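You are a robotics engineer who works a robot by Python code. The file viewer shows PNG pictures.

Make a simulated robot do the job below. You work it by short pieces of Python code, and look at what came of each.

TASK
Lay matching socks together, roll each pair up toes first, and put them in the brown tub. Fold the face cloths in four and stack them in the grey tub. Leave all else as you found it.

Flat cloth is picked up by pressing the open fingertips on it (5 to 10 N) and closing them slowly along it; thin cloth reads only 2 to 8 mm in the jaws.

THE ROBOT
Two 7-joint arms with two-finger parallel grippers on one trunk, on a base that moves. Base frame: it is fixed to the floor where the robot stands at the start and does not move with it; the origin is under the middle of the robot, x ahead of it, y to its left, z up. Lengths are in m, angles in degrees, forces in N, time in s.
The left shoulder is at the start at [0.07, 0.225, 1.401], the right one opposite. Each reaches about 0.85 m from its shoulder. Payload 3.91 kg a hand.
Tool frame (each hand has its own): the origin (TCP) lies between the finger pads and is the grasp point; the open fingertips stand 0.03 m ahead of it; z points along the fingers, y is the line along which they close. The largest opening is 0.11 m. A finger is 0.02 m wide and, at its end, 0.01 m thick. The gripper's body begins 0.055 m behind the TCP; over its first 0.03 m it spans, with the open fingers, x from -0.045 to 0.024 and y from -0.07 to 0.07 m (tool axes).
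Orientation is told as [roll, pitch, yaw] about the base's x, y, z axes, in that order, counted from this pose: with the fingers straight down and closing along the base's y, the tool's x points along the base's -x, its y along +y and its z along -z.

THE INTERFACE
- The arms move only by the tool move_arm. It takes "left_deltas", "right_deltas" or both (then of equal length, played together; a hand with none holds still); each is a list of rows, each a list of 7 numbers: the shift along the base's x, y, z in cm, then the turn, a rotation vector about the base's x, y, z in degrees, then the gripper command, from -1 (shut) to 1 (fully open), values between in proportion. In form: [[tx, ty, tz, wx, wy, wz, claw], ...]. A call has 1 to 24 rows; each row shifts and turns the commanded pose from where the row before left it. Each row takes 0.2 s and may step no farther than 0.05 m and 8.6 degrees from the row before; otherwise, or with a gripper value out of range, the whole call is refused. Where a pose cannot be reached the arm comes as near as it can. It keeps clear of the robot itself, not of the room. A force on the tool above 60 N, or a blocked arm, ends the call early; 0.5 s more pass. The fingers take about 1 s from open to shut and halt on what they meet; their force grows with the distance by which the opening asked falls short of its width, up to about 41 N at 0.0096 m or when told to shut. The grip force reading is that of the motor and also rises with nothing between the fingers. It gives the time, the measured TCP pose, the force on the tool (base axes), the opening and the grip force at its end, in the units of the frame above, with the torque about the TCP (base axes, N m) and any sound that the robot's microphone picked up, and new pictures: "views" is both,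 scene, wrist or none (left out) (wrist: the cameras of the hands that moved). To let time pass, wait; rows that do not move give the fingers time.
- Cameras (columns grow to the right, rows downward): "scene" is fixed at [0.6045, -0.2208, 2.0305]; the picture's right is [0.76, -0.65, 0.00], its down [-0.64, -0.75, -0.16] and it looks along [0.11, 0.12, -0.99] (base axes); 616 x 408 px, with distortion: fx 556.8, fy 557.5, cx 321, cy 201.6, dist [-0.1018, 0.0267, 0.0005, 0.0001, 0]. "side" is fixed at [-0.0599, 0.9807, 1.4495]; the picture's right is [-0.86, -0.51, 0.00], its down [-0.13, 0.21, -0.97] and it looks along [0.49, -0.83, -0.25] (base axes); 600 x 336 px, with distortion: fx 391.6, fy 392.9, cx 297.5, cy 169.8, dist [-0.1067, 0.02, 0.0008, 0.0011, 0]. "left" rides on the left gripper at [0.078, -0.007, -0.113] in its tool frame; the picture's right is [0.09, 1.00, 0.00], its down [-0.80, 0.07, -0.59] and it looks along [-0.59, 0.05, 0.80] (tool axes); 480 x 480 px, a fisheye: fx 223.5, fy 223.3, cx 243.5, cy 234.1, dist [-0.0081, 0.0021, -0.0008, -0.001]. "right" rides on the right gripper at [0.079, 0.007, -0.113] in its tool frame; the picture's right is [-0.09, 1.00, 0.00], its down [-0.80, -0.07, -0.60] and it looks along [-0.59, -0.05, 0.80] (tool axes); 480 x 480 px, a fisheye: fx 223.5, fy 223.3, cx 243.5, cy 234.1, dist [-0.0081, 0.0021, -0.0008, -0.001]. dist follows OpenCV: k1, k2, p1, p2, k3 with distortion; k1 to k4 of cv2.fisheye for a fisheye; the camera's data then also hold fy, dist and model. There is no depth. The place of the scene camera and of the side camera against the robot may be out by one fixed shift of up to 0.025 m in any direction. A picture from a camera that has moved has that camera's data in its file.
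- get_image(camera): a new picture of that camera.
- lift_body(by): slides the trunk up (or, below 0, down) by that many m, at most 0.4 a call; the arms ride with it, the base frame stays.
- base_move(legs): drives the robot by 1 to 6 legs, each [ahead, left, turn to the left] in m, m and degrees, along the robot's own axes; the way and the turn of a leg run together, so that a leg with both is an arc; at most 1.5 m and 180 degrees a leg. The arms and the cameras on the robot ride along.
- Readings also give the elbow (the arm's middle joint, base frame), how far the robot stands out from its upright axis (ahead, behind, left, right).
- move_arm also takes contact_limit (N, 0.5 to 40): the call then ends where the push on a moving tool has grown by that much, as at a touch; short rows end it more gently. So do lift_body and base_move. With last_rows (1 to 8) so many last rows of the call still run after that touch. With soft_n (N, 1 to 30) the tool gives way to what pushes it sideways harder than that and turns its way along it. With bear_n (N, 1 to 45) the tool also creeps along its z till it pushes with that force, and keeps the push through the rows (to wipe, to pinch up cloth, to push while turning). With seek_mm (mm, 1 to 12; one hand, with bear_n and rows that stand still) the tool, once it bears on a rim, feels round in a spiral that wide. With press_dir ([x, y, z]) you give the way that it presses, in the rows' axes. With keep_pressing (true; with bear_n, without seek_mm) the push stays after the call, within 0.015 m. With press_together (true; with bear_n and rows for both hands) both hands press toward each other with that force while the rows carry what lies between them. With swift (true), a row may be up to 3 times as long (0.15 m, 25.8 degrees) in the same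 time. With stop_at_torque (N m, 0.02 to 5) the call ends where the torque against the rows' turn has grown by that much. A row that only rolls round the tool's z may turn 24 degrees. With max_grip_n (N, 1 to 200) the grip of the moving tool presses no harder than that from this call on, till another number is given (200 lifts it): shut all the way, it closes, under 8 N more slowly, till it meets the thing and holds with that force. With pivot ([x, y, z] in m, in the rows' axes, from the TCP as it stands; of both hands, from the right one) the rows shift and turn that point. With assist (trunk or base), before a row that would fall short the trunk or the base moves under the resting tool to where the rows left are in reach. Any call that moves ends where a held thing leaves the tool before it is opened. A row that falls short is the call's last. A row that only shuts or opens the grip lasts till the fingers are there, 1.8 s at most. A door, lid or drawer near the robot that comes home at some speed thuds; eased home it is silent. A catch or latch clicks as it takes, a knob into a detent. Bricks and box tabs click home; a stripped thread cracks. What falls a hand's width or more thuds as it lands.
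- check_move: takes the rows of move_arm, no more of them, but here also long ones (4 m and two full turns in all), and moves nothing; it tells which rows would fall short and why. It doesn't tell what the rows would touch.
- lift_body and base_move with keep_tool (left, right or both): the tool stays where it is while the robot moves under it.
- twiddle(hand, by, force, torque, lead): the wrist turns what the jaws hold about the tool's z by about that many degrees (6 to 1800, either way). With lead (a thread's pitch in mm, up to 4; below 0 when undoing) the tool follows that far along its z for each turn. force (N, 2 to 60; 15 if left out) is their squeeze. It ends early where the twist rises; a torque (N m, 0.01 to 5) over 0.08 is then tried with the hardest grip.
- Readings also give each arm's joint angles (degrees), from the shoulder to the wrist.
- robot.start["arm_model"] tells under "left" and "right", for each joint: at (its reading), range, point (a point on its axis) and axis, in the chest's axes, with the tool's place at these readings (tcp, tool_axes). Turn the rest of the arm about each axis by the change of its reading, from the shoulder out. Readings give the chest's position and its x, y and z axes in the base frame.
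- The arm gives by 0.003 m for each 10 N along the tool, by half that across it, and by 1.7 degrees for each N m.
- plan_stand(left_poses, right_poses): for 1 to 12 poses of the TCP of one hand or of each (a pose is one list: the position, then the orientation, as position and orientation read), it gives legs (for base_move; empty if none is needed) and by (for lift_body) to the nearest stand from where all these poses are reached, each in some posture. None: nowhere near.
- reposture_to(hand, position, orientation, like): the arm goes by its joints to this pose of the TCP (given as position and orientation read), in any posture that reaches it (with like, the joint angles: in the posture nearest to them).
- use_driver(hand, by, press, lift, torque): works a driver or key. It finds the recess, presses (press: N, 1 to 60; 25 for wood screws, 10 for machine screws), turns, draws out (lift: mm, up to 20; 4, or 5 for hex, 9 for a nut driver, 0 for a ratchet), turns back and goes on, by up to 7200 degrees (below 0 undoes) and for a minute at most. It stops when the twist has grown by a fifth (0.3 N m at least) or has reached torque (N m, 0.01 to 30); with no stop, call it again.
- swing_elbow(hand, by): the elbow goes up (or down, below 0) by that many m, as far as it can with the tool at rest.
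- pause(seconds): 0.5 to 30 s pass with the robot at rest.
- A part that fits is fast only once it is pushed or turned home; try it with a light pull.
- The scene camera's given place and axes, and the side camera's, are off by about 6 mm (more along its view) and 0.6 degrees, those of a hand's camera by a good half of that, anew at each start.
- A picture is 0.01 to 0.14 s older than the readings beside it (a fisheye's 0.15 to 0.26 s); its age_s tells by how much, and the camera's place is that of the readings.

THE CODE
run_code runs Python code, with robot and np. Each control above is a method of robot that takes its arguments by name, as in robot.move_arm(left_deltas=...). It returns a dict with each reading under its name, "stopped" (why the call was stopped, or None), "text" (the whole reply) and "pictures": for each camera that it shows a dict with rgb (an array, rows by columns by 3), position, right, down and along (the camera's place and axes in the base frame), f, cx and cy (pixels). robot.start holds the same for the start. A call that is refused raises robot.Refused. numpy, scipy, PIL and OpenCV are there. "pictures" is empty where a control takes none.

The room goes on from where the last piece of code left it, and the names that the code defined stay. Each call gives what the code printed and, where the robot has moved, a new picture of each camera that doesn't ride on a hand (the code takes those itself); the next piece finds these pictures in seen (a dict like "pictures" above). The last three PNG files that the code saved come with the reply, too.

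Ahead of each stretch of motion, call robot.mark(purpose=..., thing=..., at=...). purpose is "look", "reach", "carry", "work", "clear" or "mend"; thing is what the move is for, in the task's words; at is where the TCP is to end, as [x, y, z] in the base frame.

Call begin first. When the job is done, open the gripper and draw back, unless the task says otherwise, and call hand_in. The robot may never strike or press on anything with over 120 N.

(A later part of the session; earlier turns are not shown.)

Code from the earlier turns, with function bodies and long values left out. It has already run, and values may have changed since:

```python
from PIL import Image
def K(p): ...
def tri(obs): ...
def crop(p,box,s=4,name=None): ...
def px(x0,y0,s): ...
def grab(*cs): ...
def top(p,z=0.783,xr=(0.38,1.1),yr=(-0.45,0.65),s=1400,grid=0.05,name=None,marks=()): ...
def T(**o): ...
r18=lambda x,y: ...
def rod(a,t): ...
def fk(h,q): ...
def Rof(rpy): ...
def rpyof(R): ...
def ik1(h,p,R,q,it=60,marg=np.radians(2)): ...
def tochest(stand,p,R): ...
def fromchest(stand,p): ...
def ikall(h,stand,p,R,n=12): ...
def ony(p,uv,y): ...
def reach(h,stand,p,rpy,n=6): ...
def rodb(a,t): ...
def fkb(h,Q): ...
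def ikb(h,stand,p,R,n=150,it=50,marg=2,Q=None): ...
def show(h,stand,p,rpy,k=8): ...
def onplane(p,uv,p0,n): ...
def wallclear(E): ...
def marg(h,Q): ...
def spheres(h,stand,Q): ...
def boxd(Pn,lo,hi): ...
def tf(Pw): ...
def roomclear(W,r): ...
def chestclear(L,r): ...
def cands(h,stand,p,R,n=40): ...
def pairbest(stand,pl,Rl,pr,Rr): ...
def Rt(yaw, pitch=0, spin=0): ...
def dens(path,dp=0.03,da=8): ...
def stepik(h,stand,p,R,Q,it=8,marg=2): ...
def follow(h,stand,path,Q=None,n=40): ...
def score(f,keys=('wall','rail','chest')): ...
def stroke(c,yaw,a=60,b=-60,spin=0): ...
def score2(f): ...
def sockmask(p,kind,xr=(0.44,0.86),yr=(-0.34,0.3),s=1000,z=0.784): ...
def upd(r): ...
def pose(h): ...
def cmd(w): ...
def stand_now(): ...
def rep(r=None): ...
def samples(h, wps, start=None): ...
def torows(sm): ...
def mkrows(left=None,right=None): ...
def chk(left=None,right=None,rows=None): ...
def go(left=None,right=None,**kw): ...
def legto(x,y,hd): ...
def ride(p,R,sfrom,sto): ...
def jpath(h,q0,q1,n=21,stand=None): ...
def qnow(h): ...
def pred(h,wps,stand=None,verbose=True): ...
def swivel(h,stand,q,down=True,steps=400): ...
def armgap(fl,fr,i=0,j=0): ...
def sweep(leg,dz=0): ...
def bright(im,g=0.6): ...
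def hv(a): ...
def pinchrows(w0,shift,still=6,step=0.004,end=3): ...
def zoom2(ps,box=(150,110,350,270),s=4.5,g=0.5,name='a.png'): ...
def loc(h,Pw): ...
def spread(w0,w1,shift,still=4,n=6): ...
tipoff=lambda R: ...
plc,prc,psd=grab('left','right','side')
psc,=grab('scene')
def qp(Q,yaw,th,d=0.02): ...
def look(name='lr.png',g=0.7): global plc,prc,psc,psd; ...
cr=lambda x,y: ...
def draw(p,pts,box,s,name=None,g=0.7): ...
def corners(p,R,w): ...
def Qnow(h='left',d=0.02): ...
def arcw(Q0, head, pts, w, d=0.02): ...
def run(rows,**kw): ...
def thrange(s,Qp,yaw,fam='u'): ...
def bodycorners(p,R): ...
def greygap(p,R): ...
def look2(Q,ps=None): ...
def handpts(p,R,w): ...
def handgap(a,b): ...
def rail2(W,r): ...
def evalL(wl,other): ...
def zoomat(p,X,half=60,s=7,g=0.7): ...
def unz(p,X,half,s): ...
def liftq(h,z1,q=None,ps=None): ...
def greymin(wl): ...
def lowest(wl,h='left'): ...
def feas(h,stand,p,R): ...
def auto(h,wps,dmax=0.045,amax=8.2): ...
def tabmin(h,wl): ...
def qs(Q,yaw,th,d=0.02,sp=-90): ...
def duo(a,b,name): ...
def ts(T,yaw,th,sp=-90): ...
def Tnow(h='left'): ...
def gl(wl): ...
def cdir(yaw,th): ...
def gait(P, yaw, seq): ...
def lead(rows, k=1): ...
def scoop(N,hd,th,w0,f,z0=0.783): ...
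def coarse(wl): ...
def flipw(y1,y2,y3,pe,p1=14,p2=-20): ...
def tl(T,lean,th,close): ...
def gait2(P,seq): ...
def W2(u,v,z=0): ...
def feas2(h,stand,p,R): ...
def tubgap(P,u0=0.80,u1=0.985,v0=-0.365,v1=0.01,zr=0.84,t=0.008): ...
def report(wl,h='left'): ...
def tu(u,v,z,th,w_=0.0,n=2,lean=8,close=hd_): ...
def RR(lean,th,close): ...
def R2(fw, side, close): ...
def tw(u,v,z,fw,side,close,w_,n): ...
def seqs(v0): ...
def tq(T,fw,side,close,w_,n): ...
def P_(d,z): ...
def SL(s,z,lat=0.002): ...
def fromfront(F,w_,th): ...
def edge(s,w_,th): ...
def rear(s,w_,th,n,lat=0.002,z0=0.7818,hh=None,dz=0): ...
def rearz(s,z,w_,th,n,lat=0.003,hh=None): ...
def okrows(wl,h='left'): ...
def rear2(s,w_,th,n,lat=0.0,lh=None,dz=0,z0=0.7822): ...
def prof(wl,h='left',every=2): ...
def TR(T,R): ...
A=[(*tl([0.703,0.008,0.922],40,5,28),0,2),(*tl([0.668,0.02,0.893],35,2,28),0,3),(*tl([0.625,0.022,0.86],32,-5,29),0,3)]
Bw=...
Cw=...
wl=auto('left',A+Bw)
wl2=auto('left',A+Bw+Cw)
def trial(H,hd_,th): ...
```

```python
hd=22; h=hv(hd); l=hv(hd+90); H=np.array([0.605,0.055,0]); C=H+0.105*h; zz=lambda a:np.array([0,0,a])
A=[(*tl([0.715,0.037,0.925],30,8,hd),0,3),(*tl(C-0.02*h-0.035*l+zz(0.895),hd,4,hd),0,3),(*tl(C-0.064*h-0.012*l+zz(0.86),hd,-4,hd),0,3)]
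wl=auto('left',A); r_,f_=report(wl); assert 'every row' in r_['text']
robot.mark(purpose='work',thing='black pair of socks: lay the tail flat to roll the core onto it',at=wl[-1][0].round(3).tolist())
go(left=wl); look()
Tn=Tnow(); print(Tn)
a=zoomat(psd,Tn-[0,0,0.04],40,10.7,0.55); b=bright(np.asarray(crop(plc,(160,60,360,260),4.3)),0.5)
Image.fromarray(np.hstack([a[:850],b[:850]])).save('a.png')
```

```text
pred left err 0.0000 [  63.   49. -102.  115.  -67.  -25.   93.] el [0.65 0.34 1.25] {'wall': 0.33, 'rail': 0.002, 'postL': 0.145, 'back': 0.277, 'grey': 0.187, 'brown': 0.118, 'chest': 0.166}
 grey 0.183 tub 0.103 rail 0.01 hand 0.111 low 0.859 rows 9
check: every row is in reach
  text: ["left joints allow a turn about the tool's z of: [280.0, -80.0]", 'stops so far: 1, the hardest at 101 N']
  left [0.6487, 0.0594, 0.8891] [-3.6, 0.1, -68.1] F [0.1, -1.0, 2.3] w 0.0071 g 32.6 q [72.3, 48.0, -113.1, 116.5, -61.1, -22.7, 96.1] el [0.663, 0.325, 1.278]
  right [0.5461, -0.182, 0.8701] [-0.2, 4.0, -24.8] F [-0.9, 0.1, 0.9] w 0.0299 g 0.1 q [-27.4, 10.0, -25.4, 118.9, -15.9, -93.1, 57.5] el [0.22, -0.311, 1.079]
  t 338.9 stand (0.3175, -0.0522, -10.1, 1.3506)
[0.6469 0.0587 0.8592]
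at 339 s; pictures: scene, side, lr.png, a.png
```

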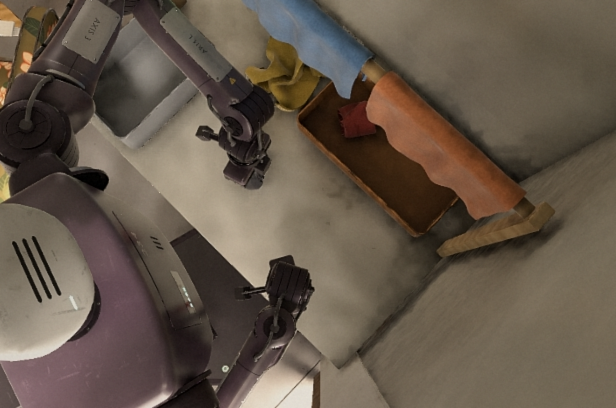

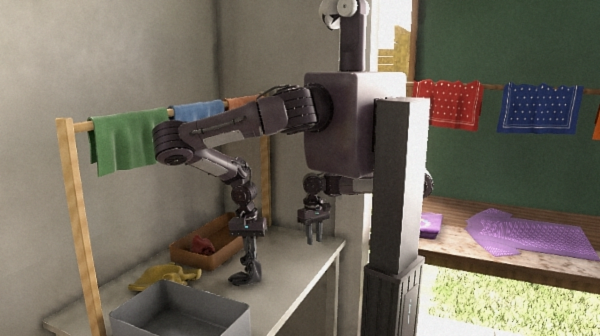

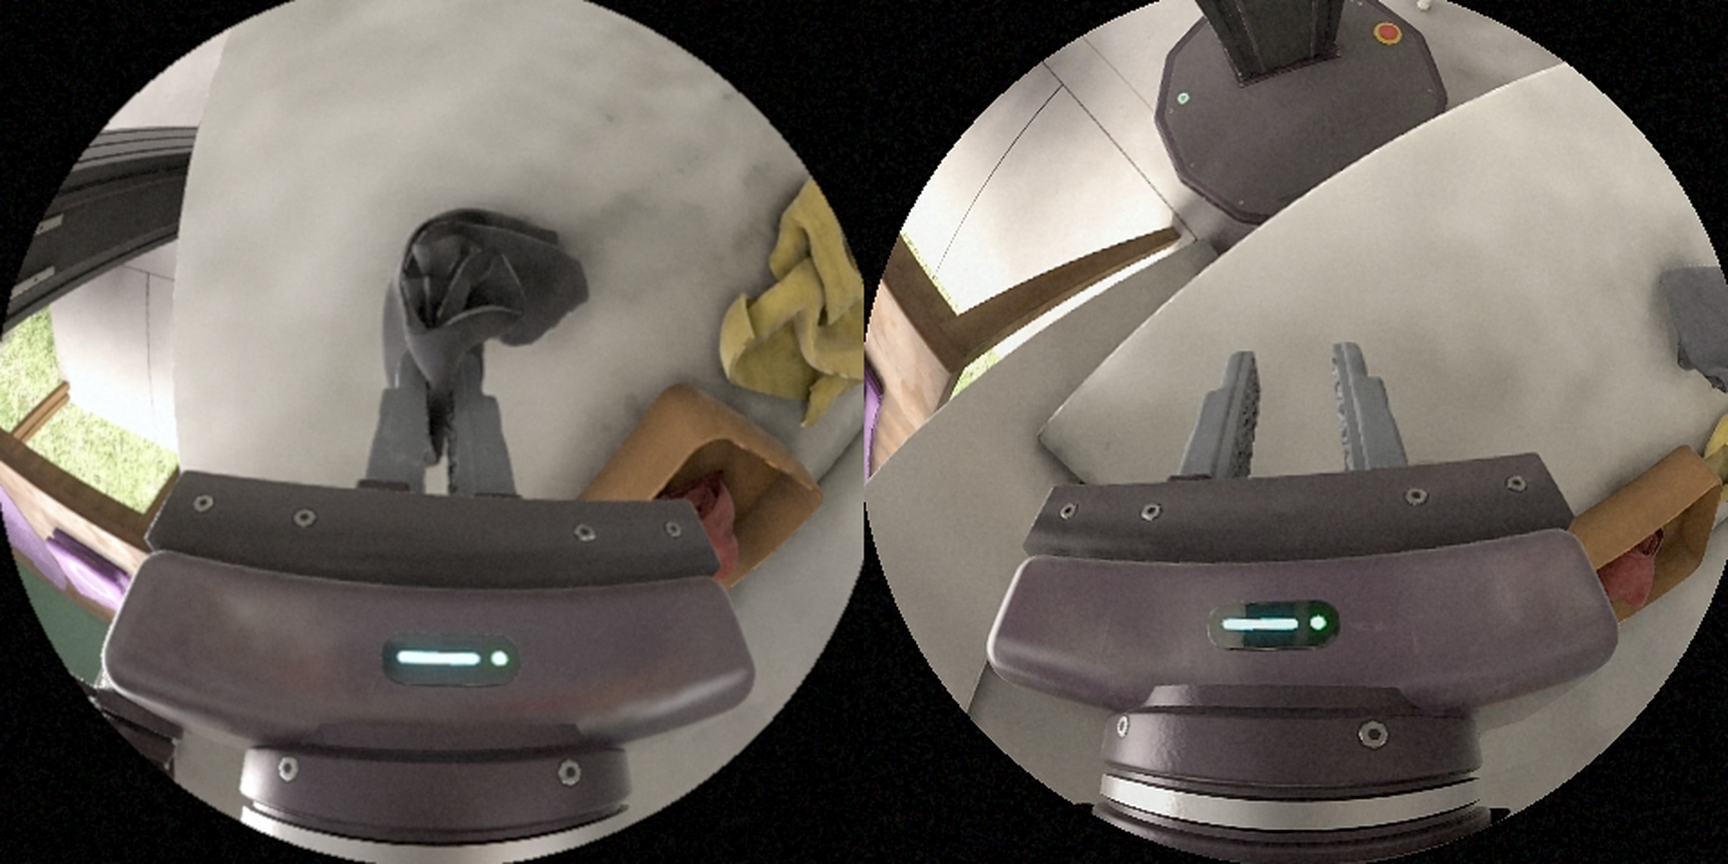

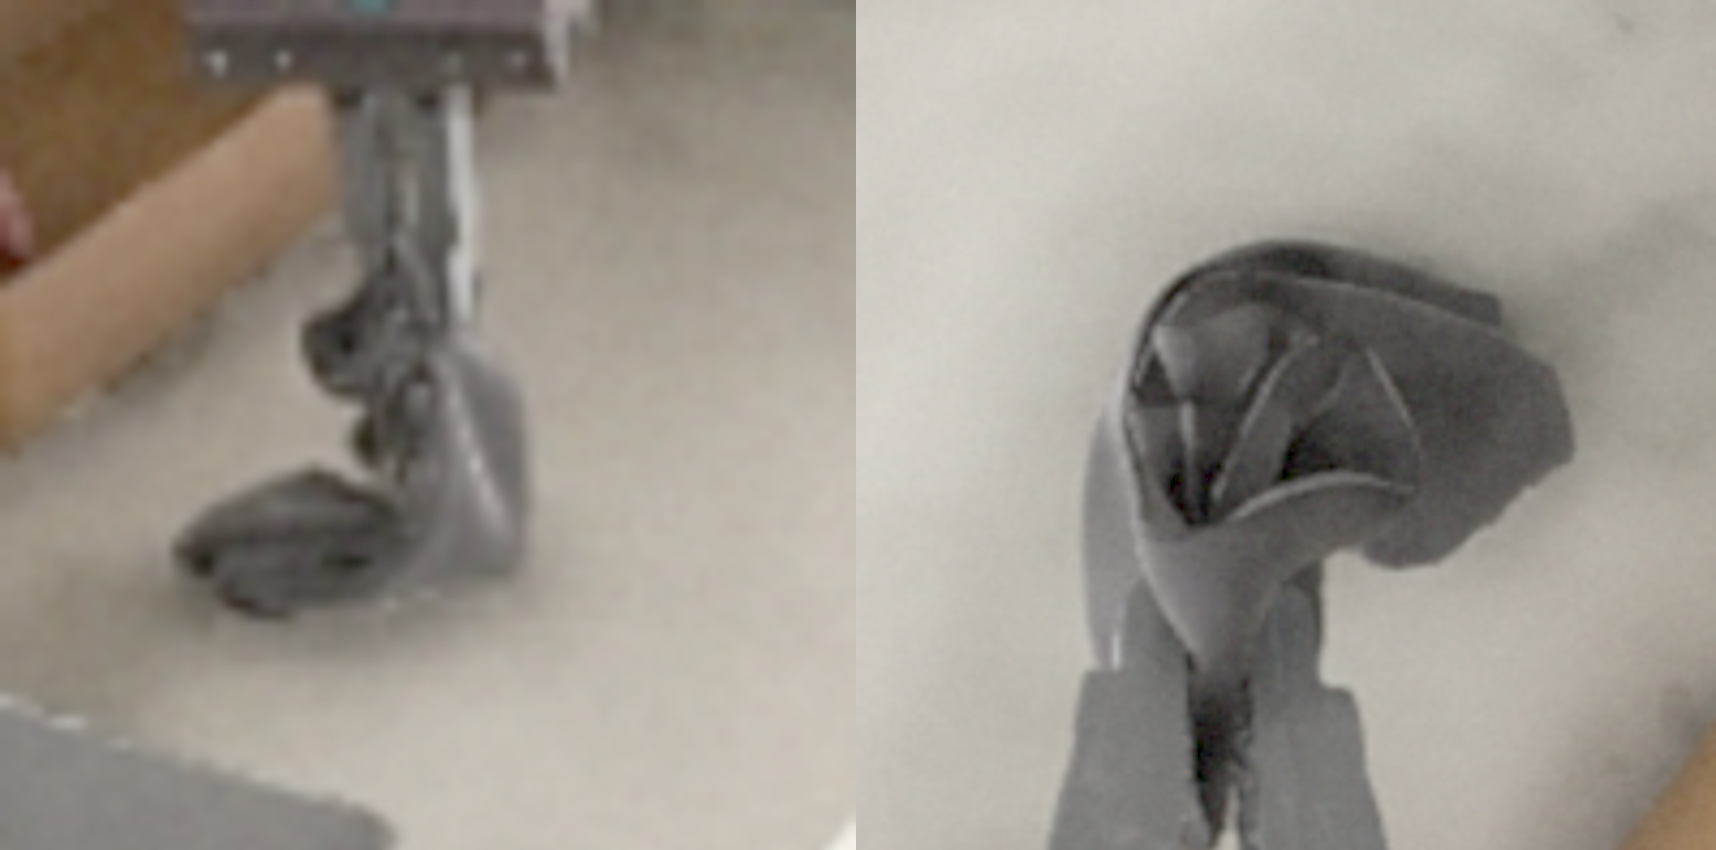

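```python
a=top(plc,z=0.788,xr=(0.56,0.76),yr=(-0.03,0.17),s=4300,grid=0.02,marks=[Tn])
b=top(prc,z=0.788,xr=(0.56,0.76),yr=(-0.03,0.17),s=4300,grid=0.02,marks=[Tn])
Image.fromarray(bright(np.hstack([a,b]),0.7)).save('a.png')
f=px(160-860/4.3*0-199,60,4.3)
fb=lambda x,y:np.array([160+(x-856)/4.3,60+y/4.3])
g=unz(psd,Tn-[0,0,0.04],40,10.7)
print('core low left',tri([(plc,fb(1250,305)),(psd,g(385,470))]))
print('flap end',tri([(plc,fb(1390,400)),(psd,g(305,335))]))
print('cuff left',tri([(plc,fb(1500,300)),(psd,g(275,615))]))
print('cuff mid',tri([(plc,fb(1570,440)),(psd,g(178,550))]))
```

```text
core low left (array([0.6286, 0.1051, 0.8345]), [array([-1.3,  0.3]), array([-0.3,  0. ])])
flap end (array([0.65  , 0.1102, 0.875 ]), [array([ 1.1, -0.1]), array([ 0.2, -0. ])])
cuff left (array([0.6708, 0.122 , 0.7837]), [array([-10.5,  -0.3]), array([-3.1, -0.6])])
cuff mid (array([0.7105, 0.1074, 0.7847]), [array([-2. , -0.2]), array([-0.6, -0.2])])
at 339 s; pictures: a.png
```

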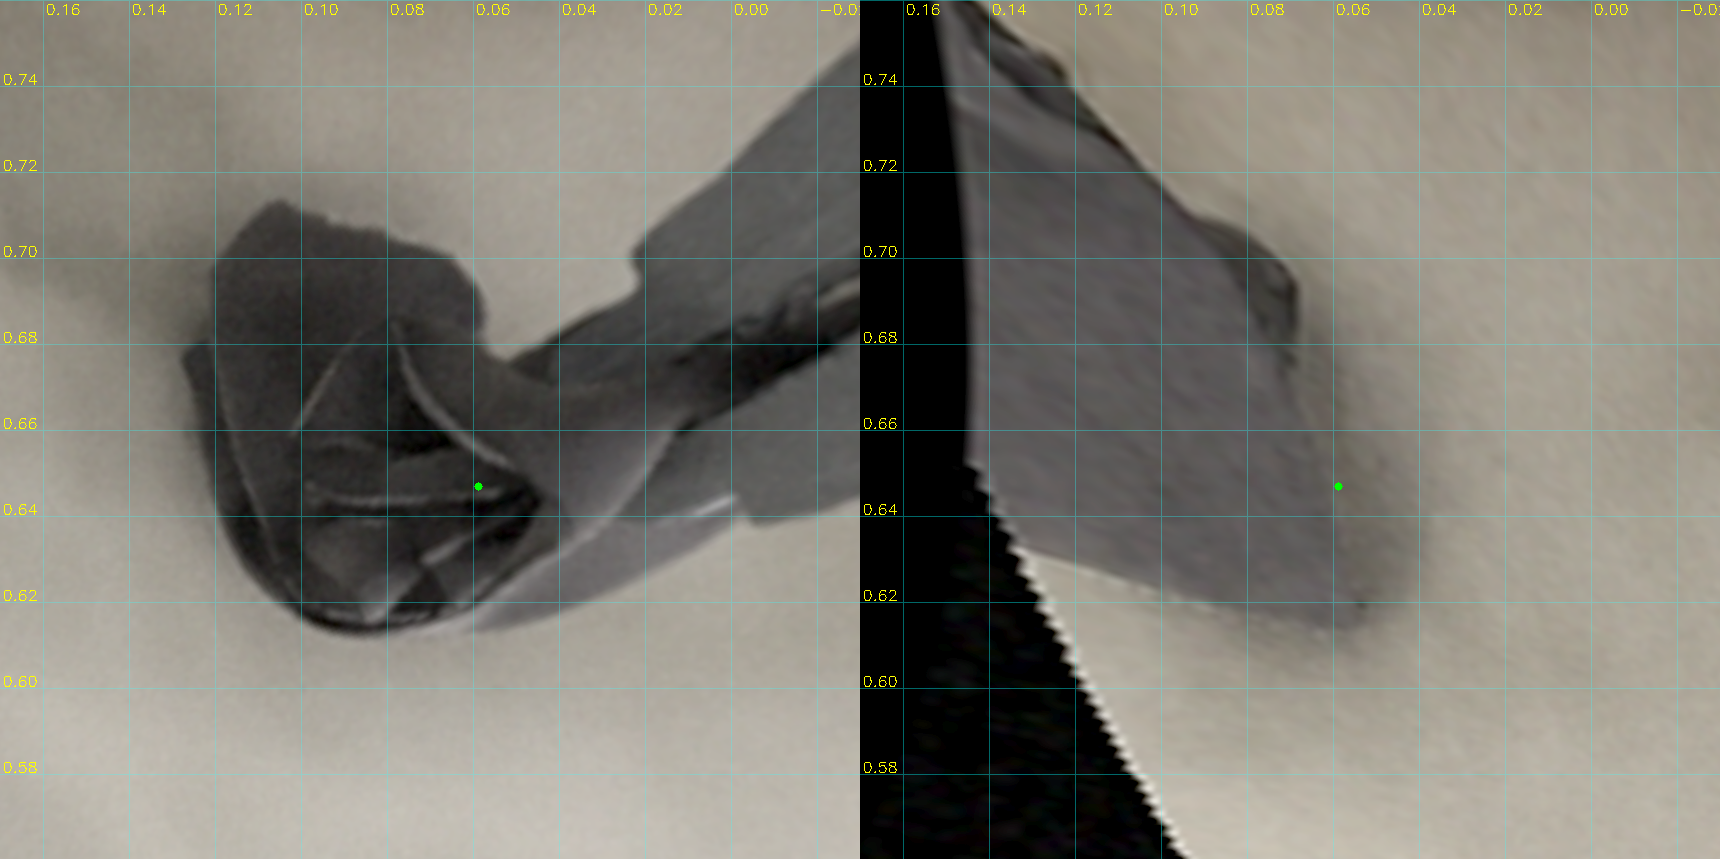

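```python
Bw=[(*tl([0.622,0.061,0.84],18,-8,18),0,2),(*tl([0.613,0.062,0.826],16,-20,16),0,2),(*tl([0.62,0.065,0.816],15,-35,15),0,2),(*tl([0.628,0.067,0.81],15,-47,15),0,2)]
wl=auto('left',Bw); r_,f_=report(wl); assert 'every row' in r_['text']
robot.mark(purpose='work',thing='black pair of socks: roll the core tightly onto the tail',at=wl[-1][0].round(3).tolist())
go(left=wl); look()
Tn=Tnow(); print(Tn)
a=zoomat(psd,Tn,35,12.2,0.55); b=bright(np.asarray(crop(plc,(150,70,350,270),4.3)),0.5)
Image.fromarray(np.hstack([a[:850],b[:850]])).save('a.png')
```

```text
pred left err 0.0000 [  65.   31. -117.   70.  -67.   35.   60.] el [0.68 0.25 1.23] {'wall': 0.373, 'rail': 0.012, 'postL': 0.15, 'back': 0.207, 'grey': 0.123, 'brown': 0.017, 'chest': 0.159}
 grey 0.126 tub 0.019 rail 0.022 hand 0.112 low 0.801 rows 8
check: every row is in reach
  text: ["left joints allow a turn about the tool's z of: [250.0, -120.0]", 'stops so far: 1, the hardest at 101 N']
  left [0.6498, 0.0724, 0.8304] [-47.5, 0.1, -75.0] F [-0.9, -1.2, -0.1] w 0.0065 g 31.1 q [64.8, 32.0, -116.8, 70.2, -67.3, 34.9, 59.9] el [0.683, 0.254, 1.231]
  right [0.5466, -0.1825, 0.8699] [-0.2, 4.0, -24.8] F [-0.9, -0.2, 0.9] w 0.0299 g 0.1 q [-27.5, 10.1, -25.5, 119.0, -15.9, -93.1, 57.7] el [0.22, -0.312, 1.079]
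  t 341.3 stand (0.3176, -0.0523, -10.1, 1.3507)
[0.6284 0.0667 0.8101]
at 342 s; pictures: scene, side, lr.png, a.png
```

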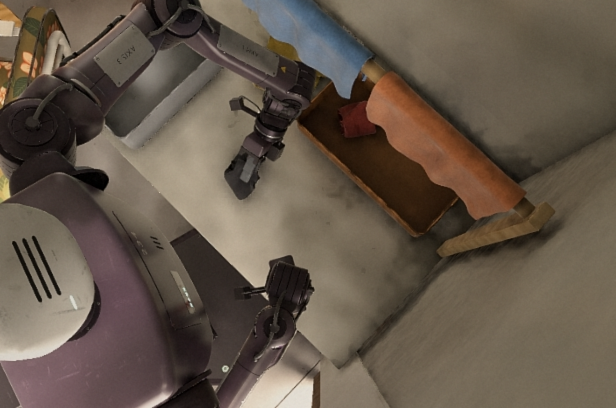

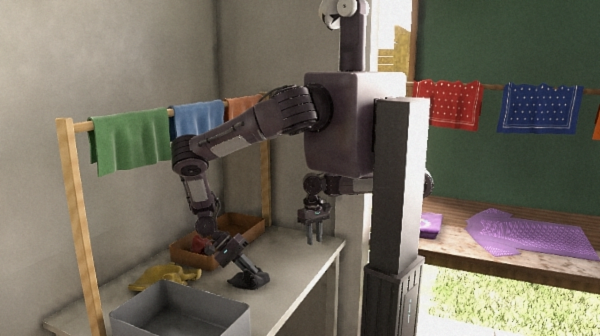

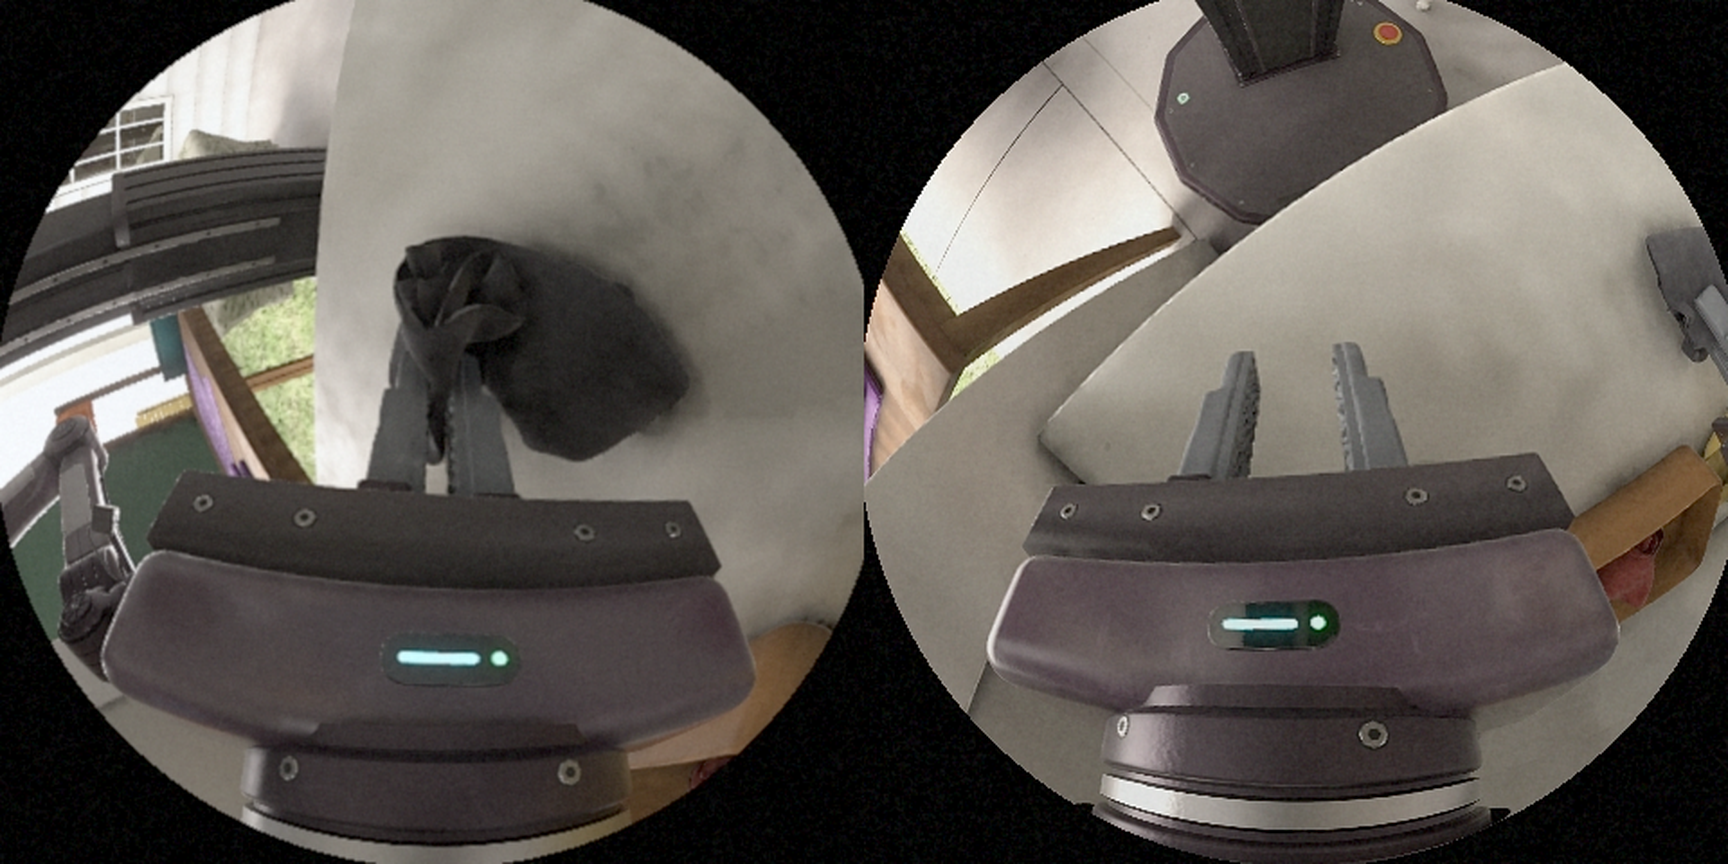

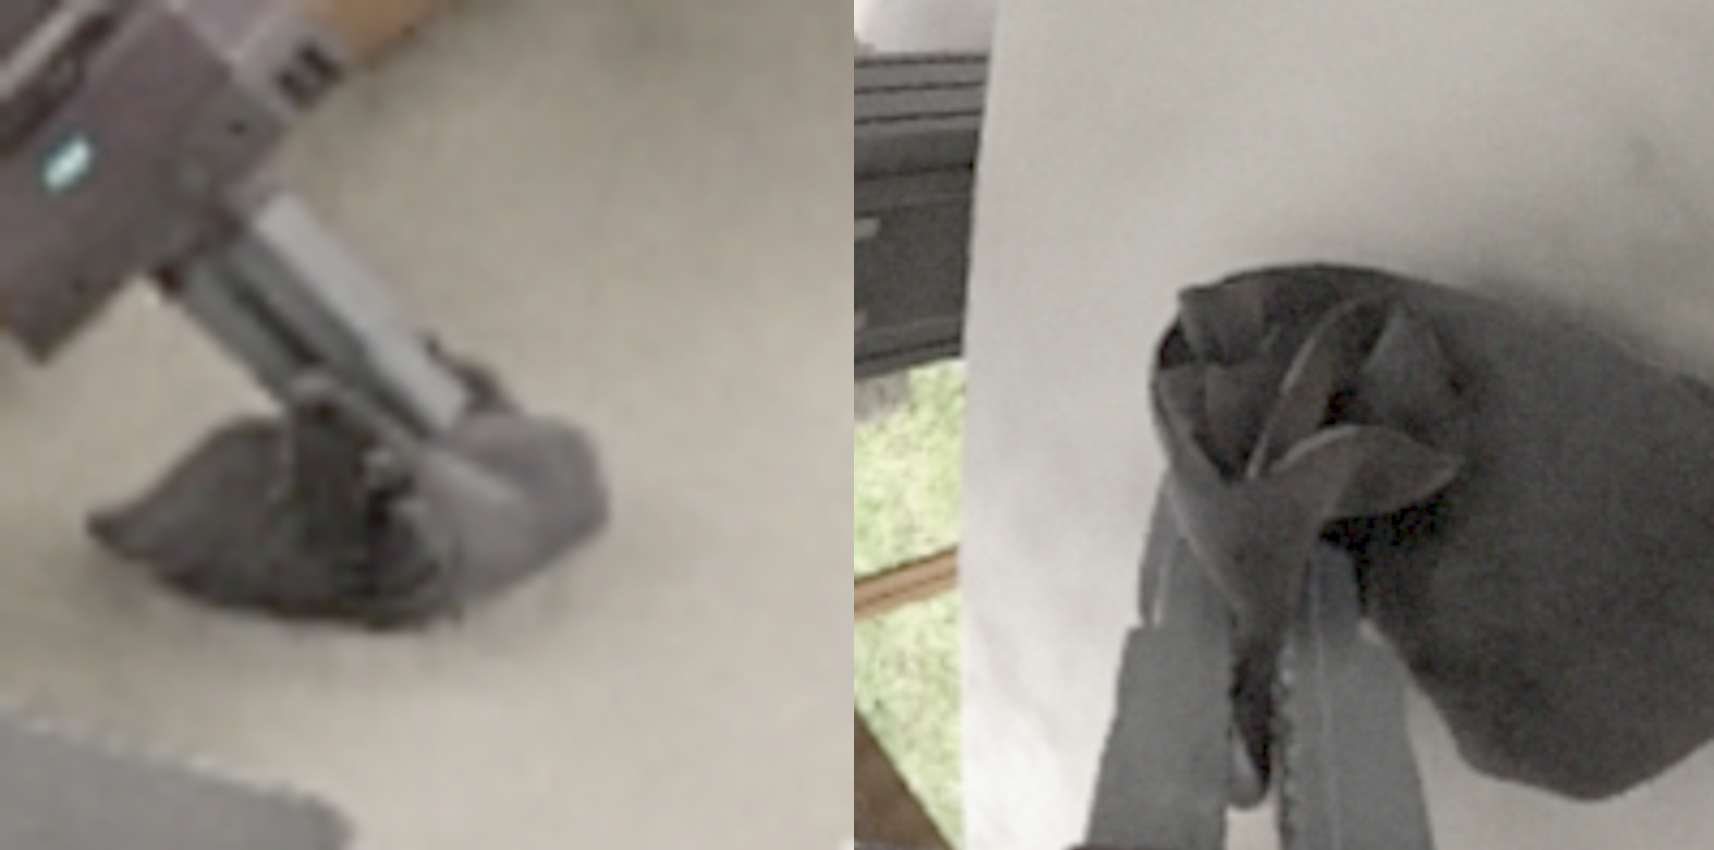

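```python
a=top(psc,z=0.795,xr=(0.54,0.74),yr=(-0.02,0.18),s=4300,grid=0.02,marks=[Tn])
b=top(plc,z=0.786,xr=(0.54,0.74),yr=(-0.02,0.18),s=4300,grid=0.02,marks=[Tn])
Image.fromarray(bright(np.hstack([a,b]),0.6)).save('a.png')
Image.fromarray(bright(np.asarray(crop(prc,(415,105,480,225),7)),0.6)).save('b.png')
```

```text
at 342 s; pictures: a.png, b.png
```

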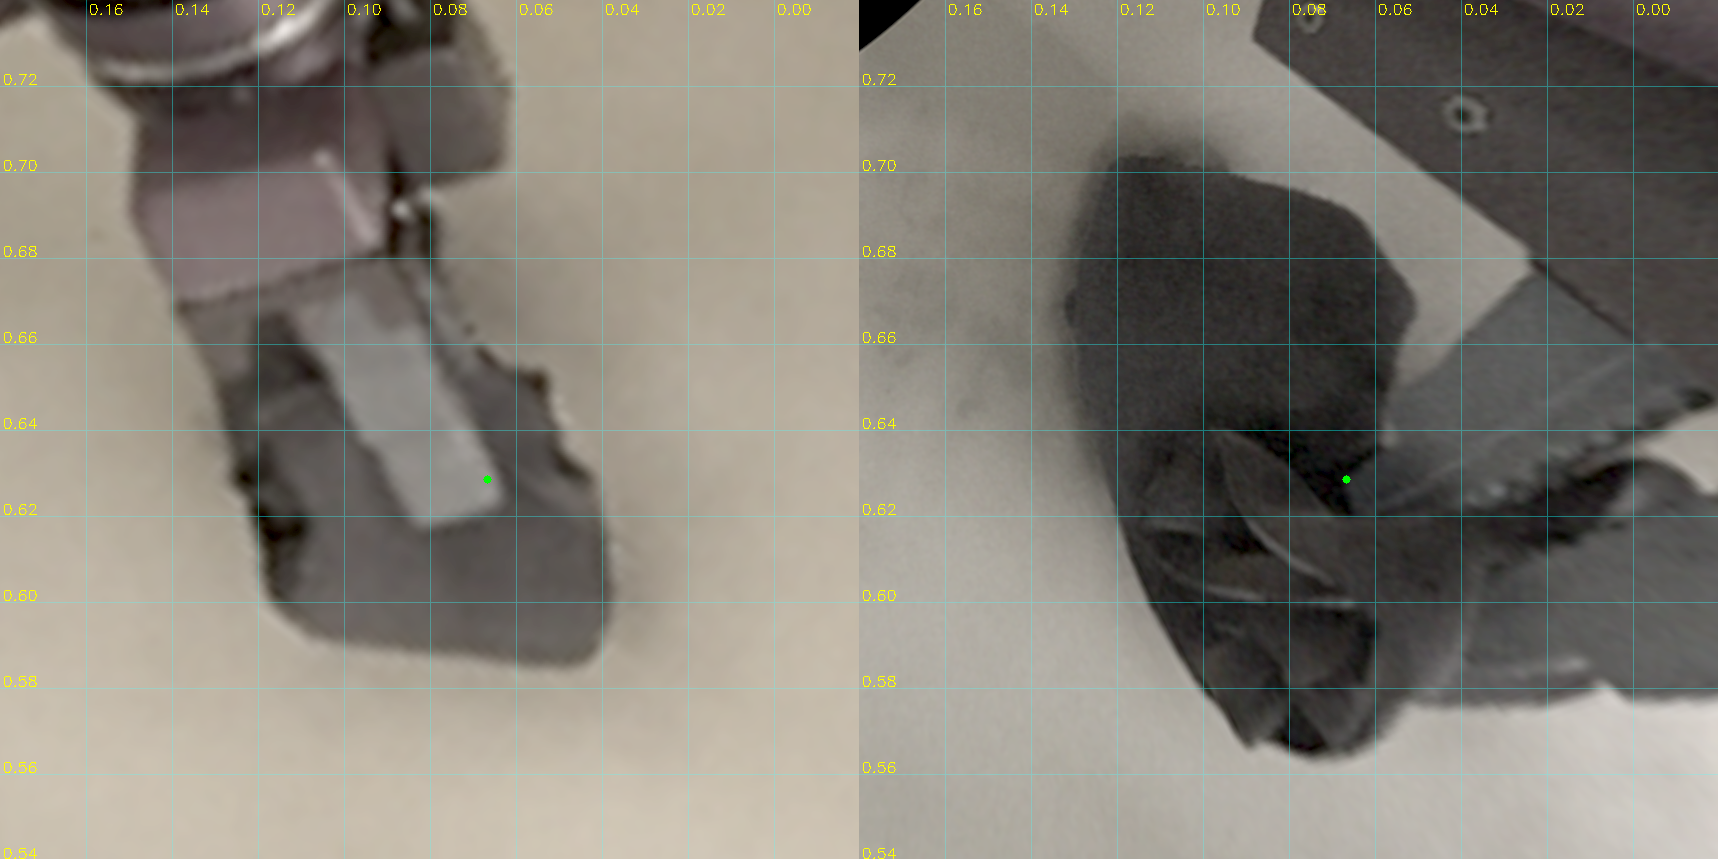

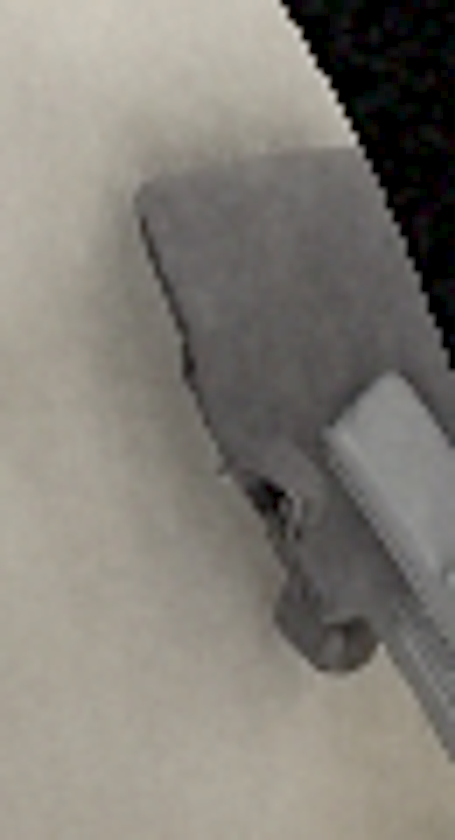

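```python
p0,R0_=pose('left')
rel=[(p0,R0_,0.017,2),(p0,R0_,0.017,1),(p0-0.04*R0_[:,2]+[0,0,0.003],R0_,0.018,3)]
def sc(H,hd_,th,f=0.018,w_=0.055):
    H=np.array([H[0],H[1],0]); h_=hv(hd_)
    Ts=scoop(H,hd_,th,w_,f); Ta=scoop(H,hd_,th,w_,-0.012)+[0,0,0.012]
    return [(*tl(H+0.05*h_+zz(0.872),hd_+4,-8,hd_+4),0.04,1),(*tl(Ta+zz(0.025)+0.005*h_,hd_,th-8,hd_),w_,1),(*tl(Ta,hd_,th,hd_),w_,1),(*tl(Ts,hd_,th,hd_),w_,1)]
for hd_,th in [(2,30),(2,35),(2,40),(8,30),(8,35)]:
    w=rel+sc((0.588,0.076),hd_,th)
    r=robot.check_move(left_deltas=mkrows(left=coarse(w))['left']); f=pred('left',auto('left',w),verbose=False); sm=samples('left',auto('left',w))
    print(hd_,th,r['text'][:140],'| err %.3f'%f['err'][0],np.degrees(f['Q'][-1][0]).round(),'rail %.3f'%min(rail2(W_,f['r']) for W_ in f['W']),'tub %.3f'%min(tubgap(handpts(*s)) for s in sm),{k:float(round(v[0],3)) for k,v in f['rc'].items()})
```

```text
2 30 every row is in reach | err 0.001 [  69.   34. -145.  117.  -16.  -71.   68.] rail -0.003 tub 0.018 {'wall': 0.397, 'rail': -0.015, 'postL': 0.141, 'back': 0.179, 'grey': 0.124, 'brown': 0.008, 'chest': 0.084}
2 35 left hand would fall short: row 7 (row 7: joint 3 at its end (1 is at the shoulder); short by 0.004 m and 0.0 degrees; another posture of th | err 0.002 [  68.   22. -145.  115.  -44.  -77.  102.] rail -0.003 tub 0.018 {'wall': 0.389, 'rail': -0.015, 'postL': 0.141, 'back': 0.179, 'grey': 0.124, 'brown': 0.008, 'chest': 0.075}
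2 40 every row is in reach | err 0.000 [  64.   22. -145.  113.  -43.  -84.  102.] rail -0.003 tub 0.018 {'wall': 0.394, 'rail': -0.015, 'postL': 0.141, 'back': 0.179, 'grey': 0.124, 'brown': 0.008, 'chest': 0.07}
8 30 every row is in reach | err 0.000 [  67.   30. -139.  115.  -40.  -71.   94.] rail -0.003 tub 0.018 {'wall': 0.397, 'rail': -0.014, 'postL': 0.137, 'back': 0.179, 'grey': 0.124, 'brown': 0.008, 'chest': 0.082}
8 35 every row is in reach | err 0.000 [  63.   27. -138.  114.  -50.  -78.  104.] rail -0.003 tub 0.018 {'wall': 0.386, 'rail': -0.014, 'postL': 0.137, 'back': 0.179, 'grey': 0.124, 'brown': 0.008, 'chest': 0.075}
at 342 s; pictures: scene, side
```

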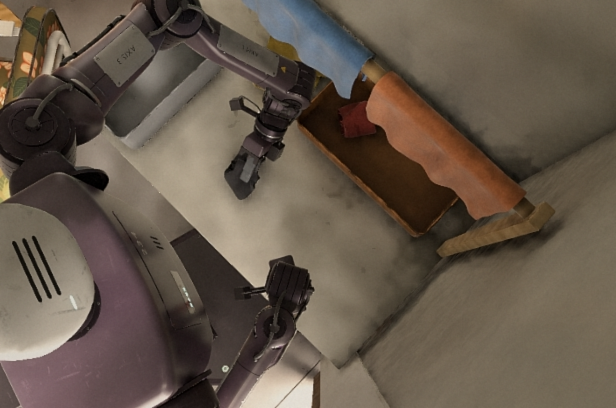

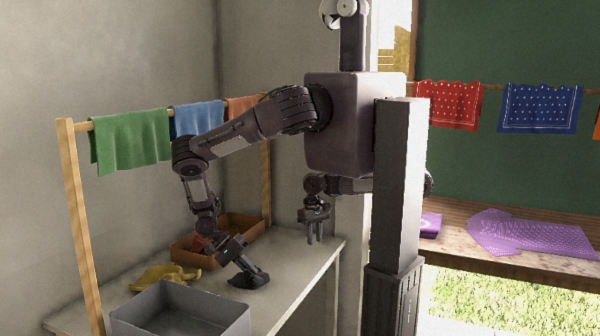

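```python
w=rel+[(*tl([0.655,0.078,0.868],13,-28,13),0.03,1)]+sc((0.588,0.076),8,35)[:1]
wl=auto('left',w); r_,f_=report(wl); assert 'every row' in r_['text']
robot.mark(purpose='reach',thing='black pair of socks: let go of the core and come round to its back edge for the last turn',at=wl[-1][0].round(3).tolist())
go(left=wl); look()
Tn=Tnow(); print(Tn); X=np.array([0.63,0.08,0.8])
a=zoomat(psd,X,35,12.2,0.55); b=zoomat(plc,X,80,5.4,0.5)
Image.fromarray(np.hstack([a[:850],b[:850]])).save('a.png')
```

```text
pred left err 0.0000 [  76.   52. -115.  118.  -62.  -16.   84.] el [0.65 0.35 1.29] {'wall': 0.397, 'rail': -0.019, 'postL': 0.137, 'back': 0.179, 'grey': 0.124, 'brown': 0.008, 'chest': 0.158}
 grey 0.127 tub 0.018 rail -0.006 hand 0.142 low 0.795 rows 12
check: every row is in reach
  text: ["left joints allow a turn about the tool's z of: [260.0, -90.0]", 'stops so far: 1, the hardest at 101 N']
  left [0.6414, 0.0839, 0.9019] [-7.8, 0.0, -78.2] F [-1.4, -1.9, 0.6] w 0.0394 g 0.1 q [75.9, 53.0, -115.3, 118.5, -61.5, -16.6, 83.3] el [0.651, 0.345, 1.296]
  right [0.5462, -0.1822, 0.87] [-0.2, 4.0, -24.8] F [-0.5, -0.4, 0.2] w 0.0299 g 0.1 q [-27.4, 10.0, -25.4, 118.8, -15.9, -93.0, 57.5] el [0.221, -0.311, 1.08]
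  t 344.8 stand (0.3175, -0.0523, -10.1, 1.3513)
[0.6374 0.0831 0.8722]
at 345 s; pictures: scene, side, lr.png, a.png
```

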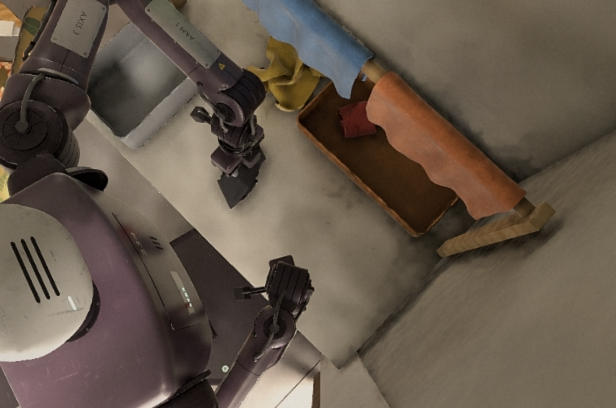

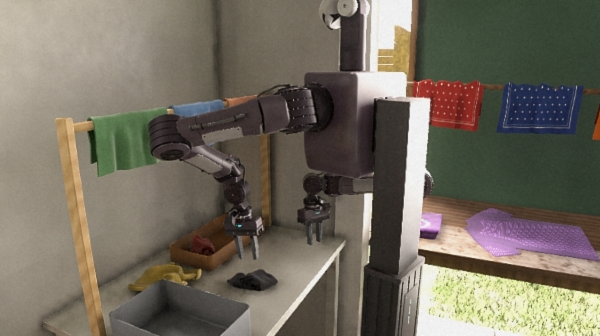

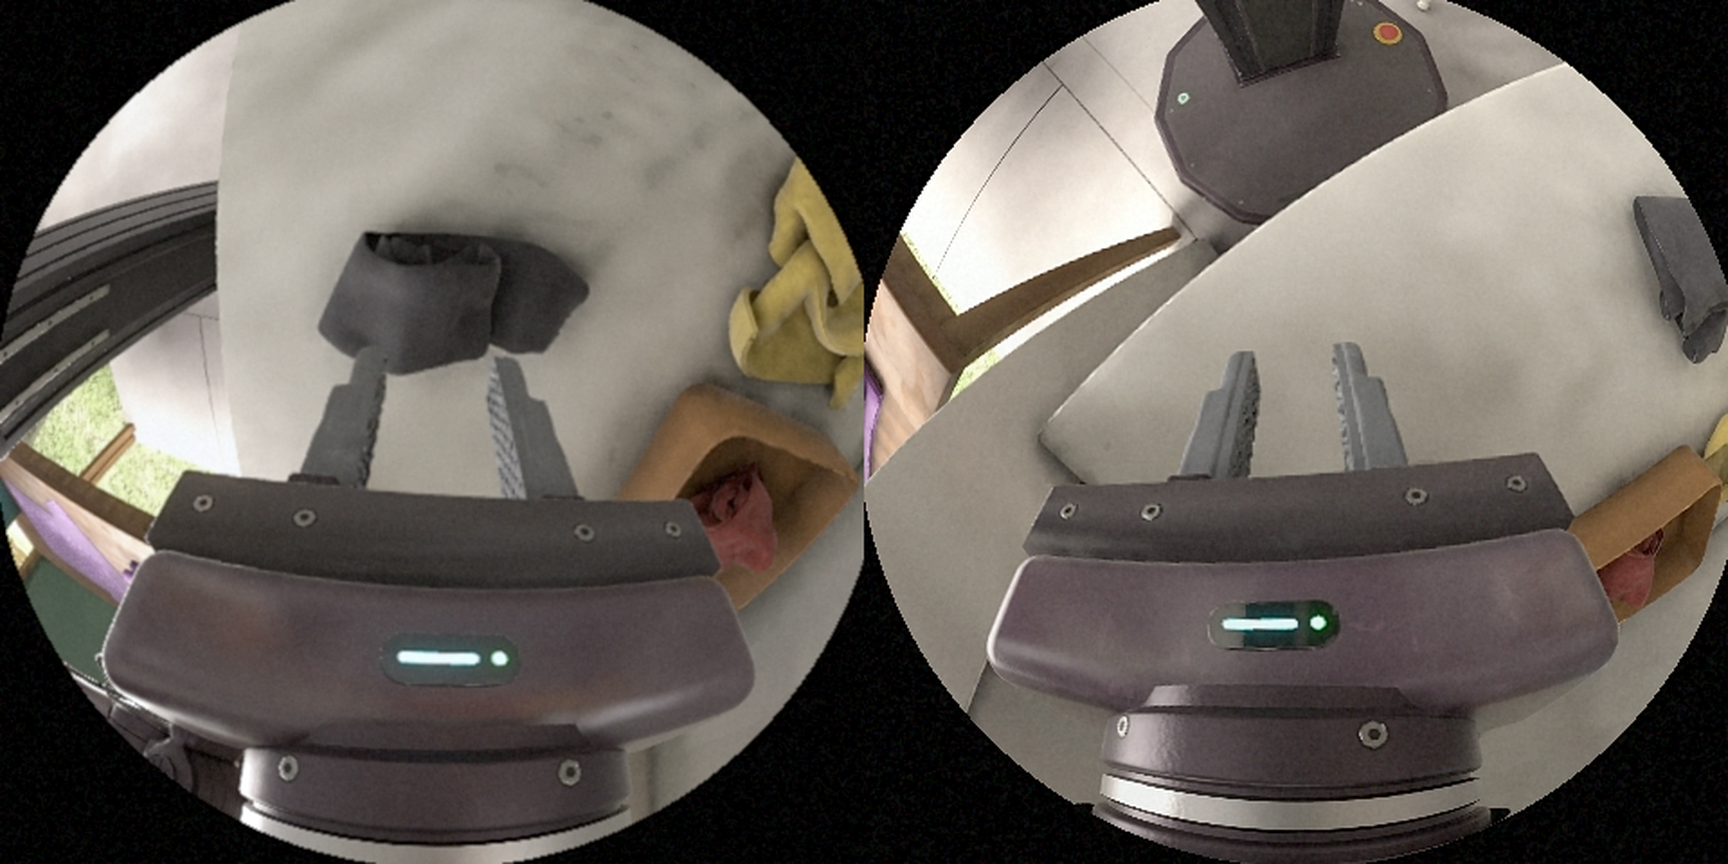

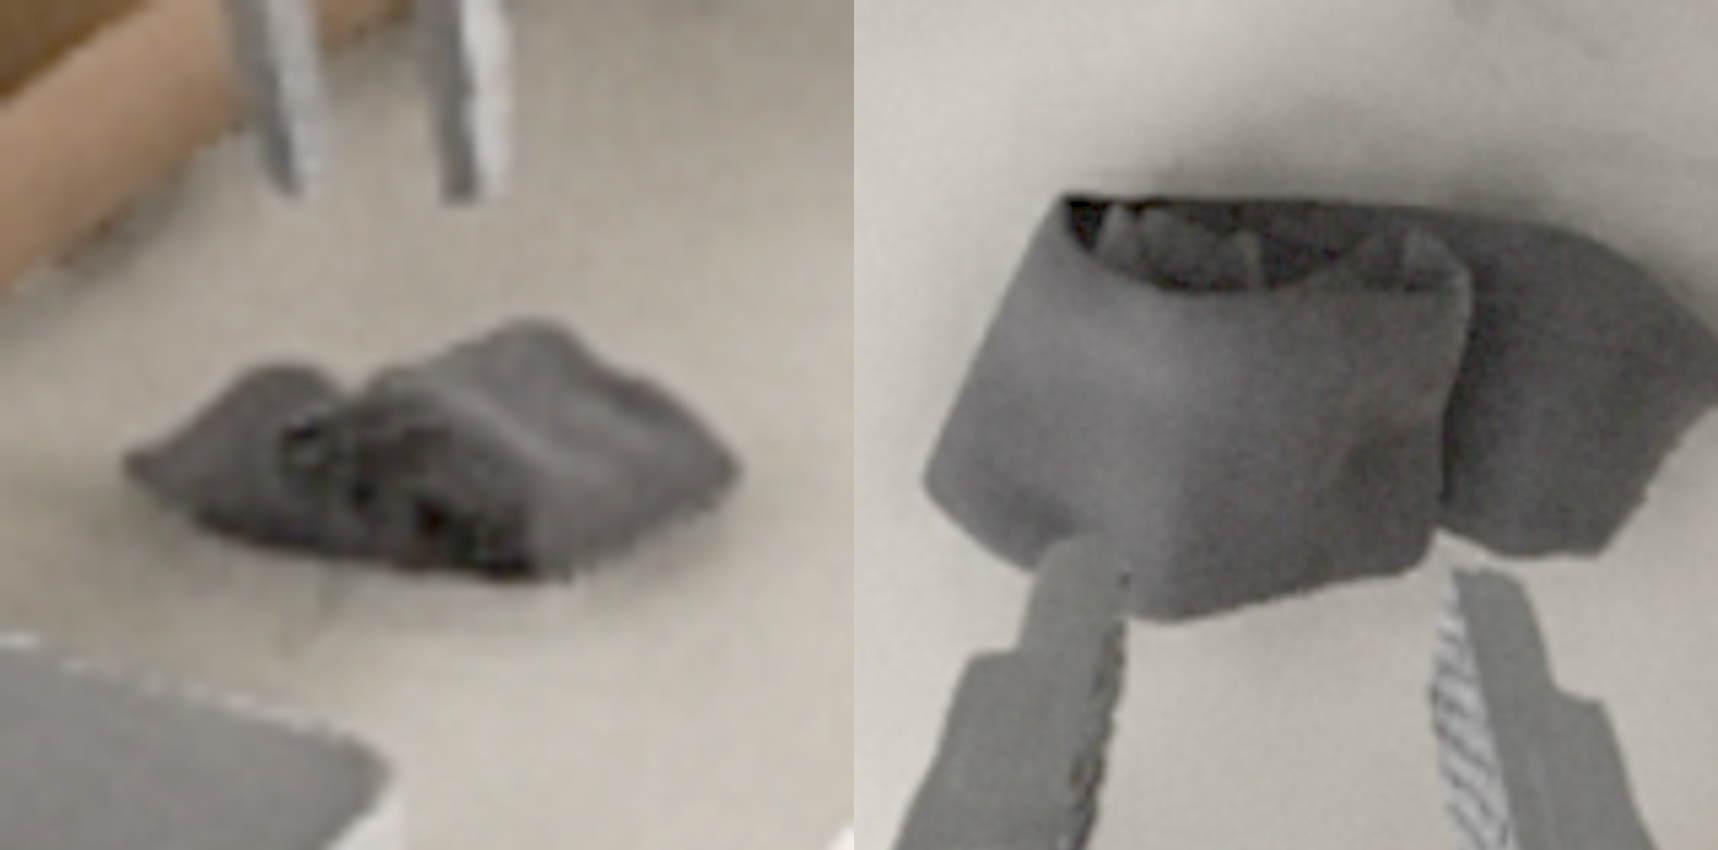

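```python
a=top(psc,z=0.79,xr=(0.53,0.73),yr=(-0.02,0.18),s=4300,grid=0.02,marks=[Tn])
b=top(plc,z=0.786,xr=(0.53,0.73),yr=(-0.02,0.18),s=4300,grid=0.02,marks=[Tn])
Image.fromarray(bright(np.hstack([a,b]),0.6)).save('a.png')
g=unz(psd,X,35,12.2); f=unz(plc,X,80,5.4); fb=lambda x,y:f(x-854,y)
print('hinge L',tri([(plc,fb(1064,197)),(psd,g(540,570))]))
print('hinge R',tri([(plc,fb(927,483)),(psd,g(740,468))]))
print('hump R',tri([(plc,fb(1170,615)),(psd,g(535,322))]))
print('nose L',tri([(plc,fb(1465,275)),(psd,g(290,425))]))
print('nose R',tri([(plc,fb(1428,565)),(psd,g(385,372))]))
```

```text
hinge L (array([0.5751, 0.1091, 0.7903]), [array([-0.2,  0.1]), array([-0.1,  0. ])])
hinge R (array([0.5592, 0.0409, 0.7901]), [array([ 0., -0.]), array([ 0., -0.])])
hump R (array([0.6204, 0.0457, 0.8183]), [array([ 0.5, -0.4]), array([ 0.2, -0.1])])
nose L (array([0.6473, 0.1216, 0.8157]), [array([-2.7,  1.1]), array([-0.8,  0.1])])
nose R (array([0.6634, 0.0605, 0.7966]), [array([-1.5,  0.8]), array([-0.5,  0.2])])
at 345 s; pictures: a.png
```

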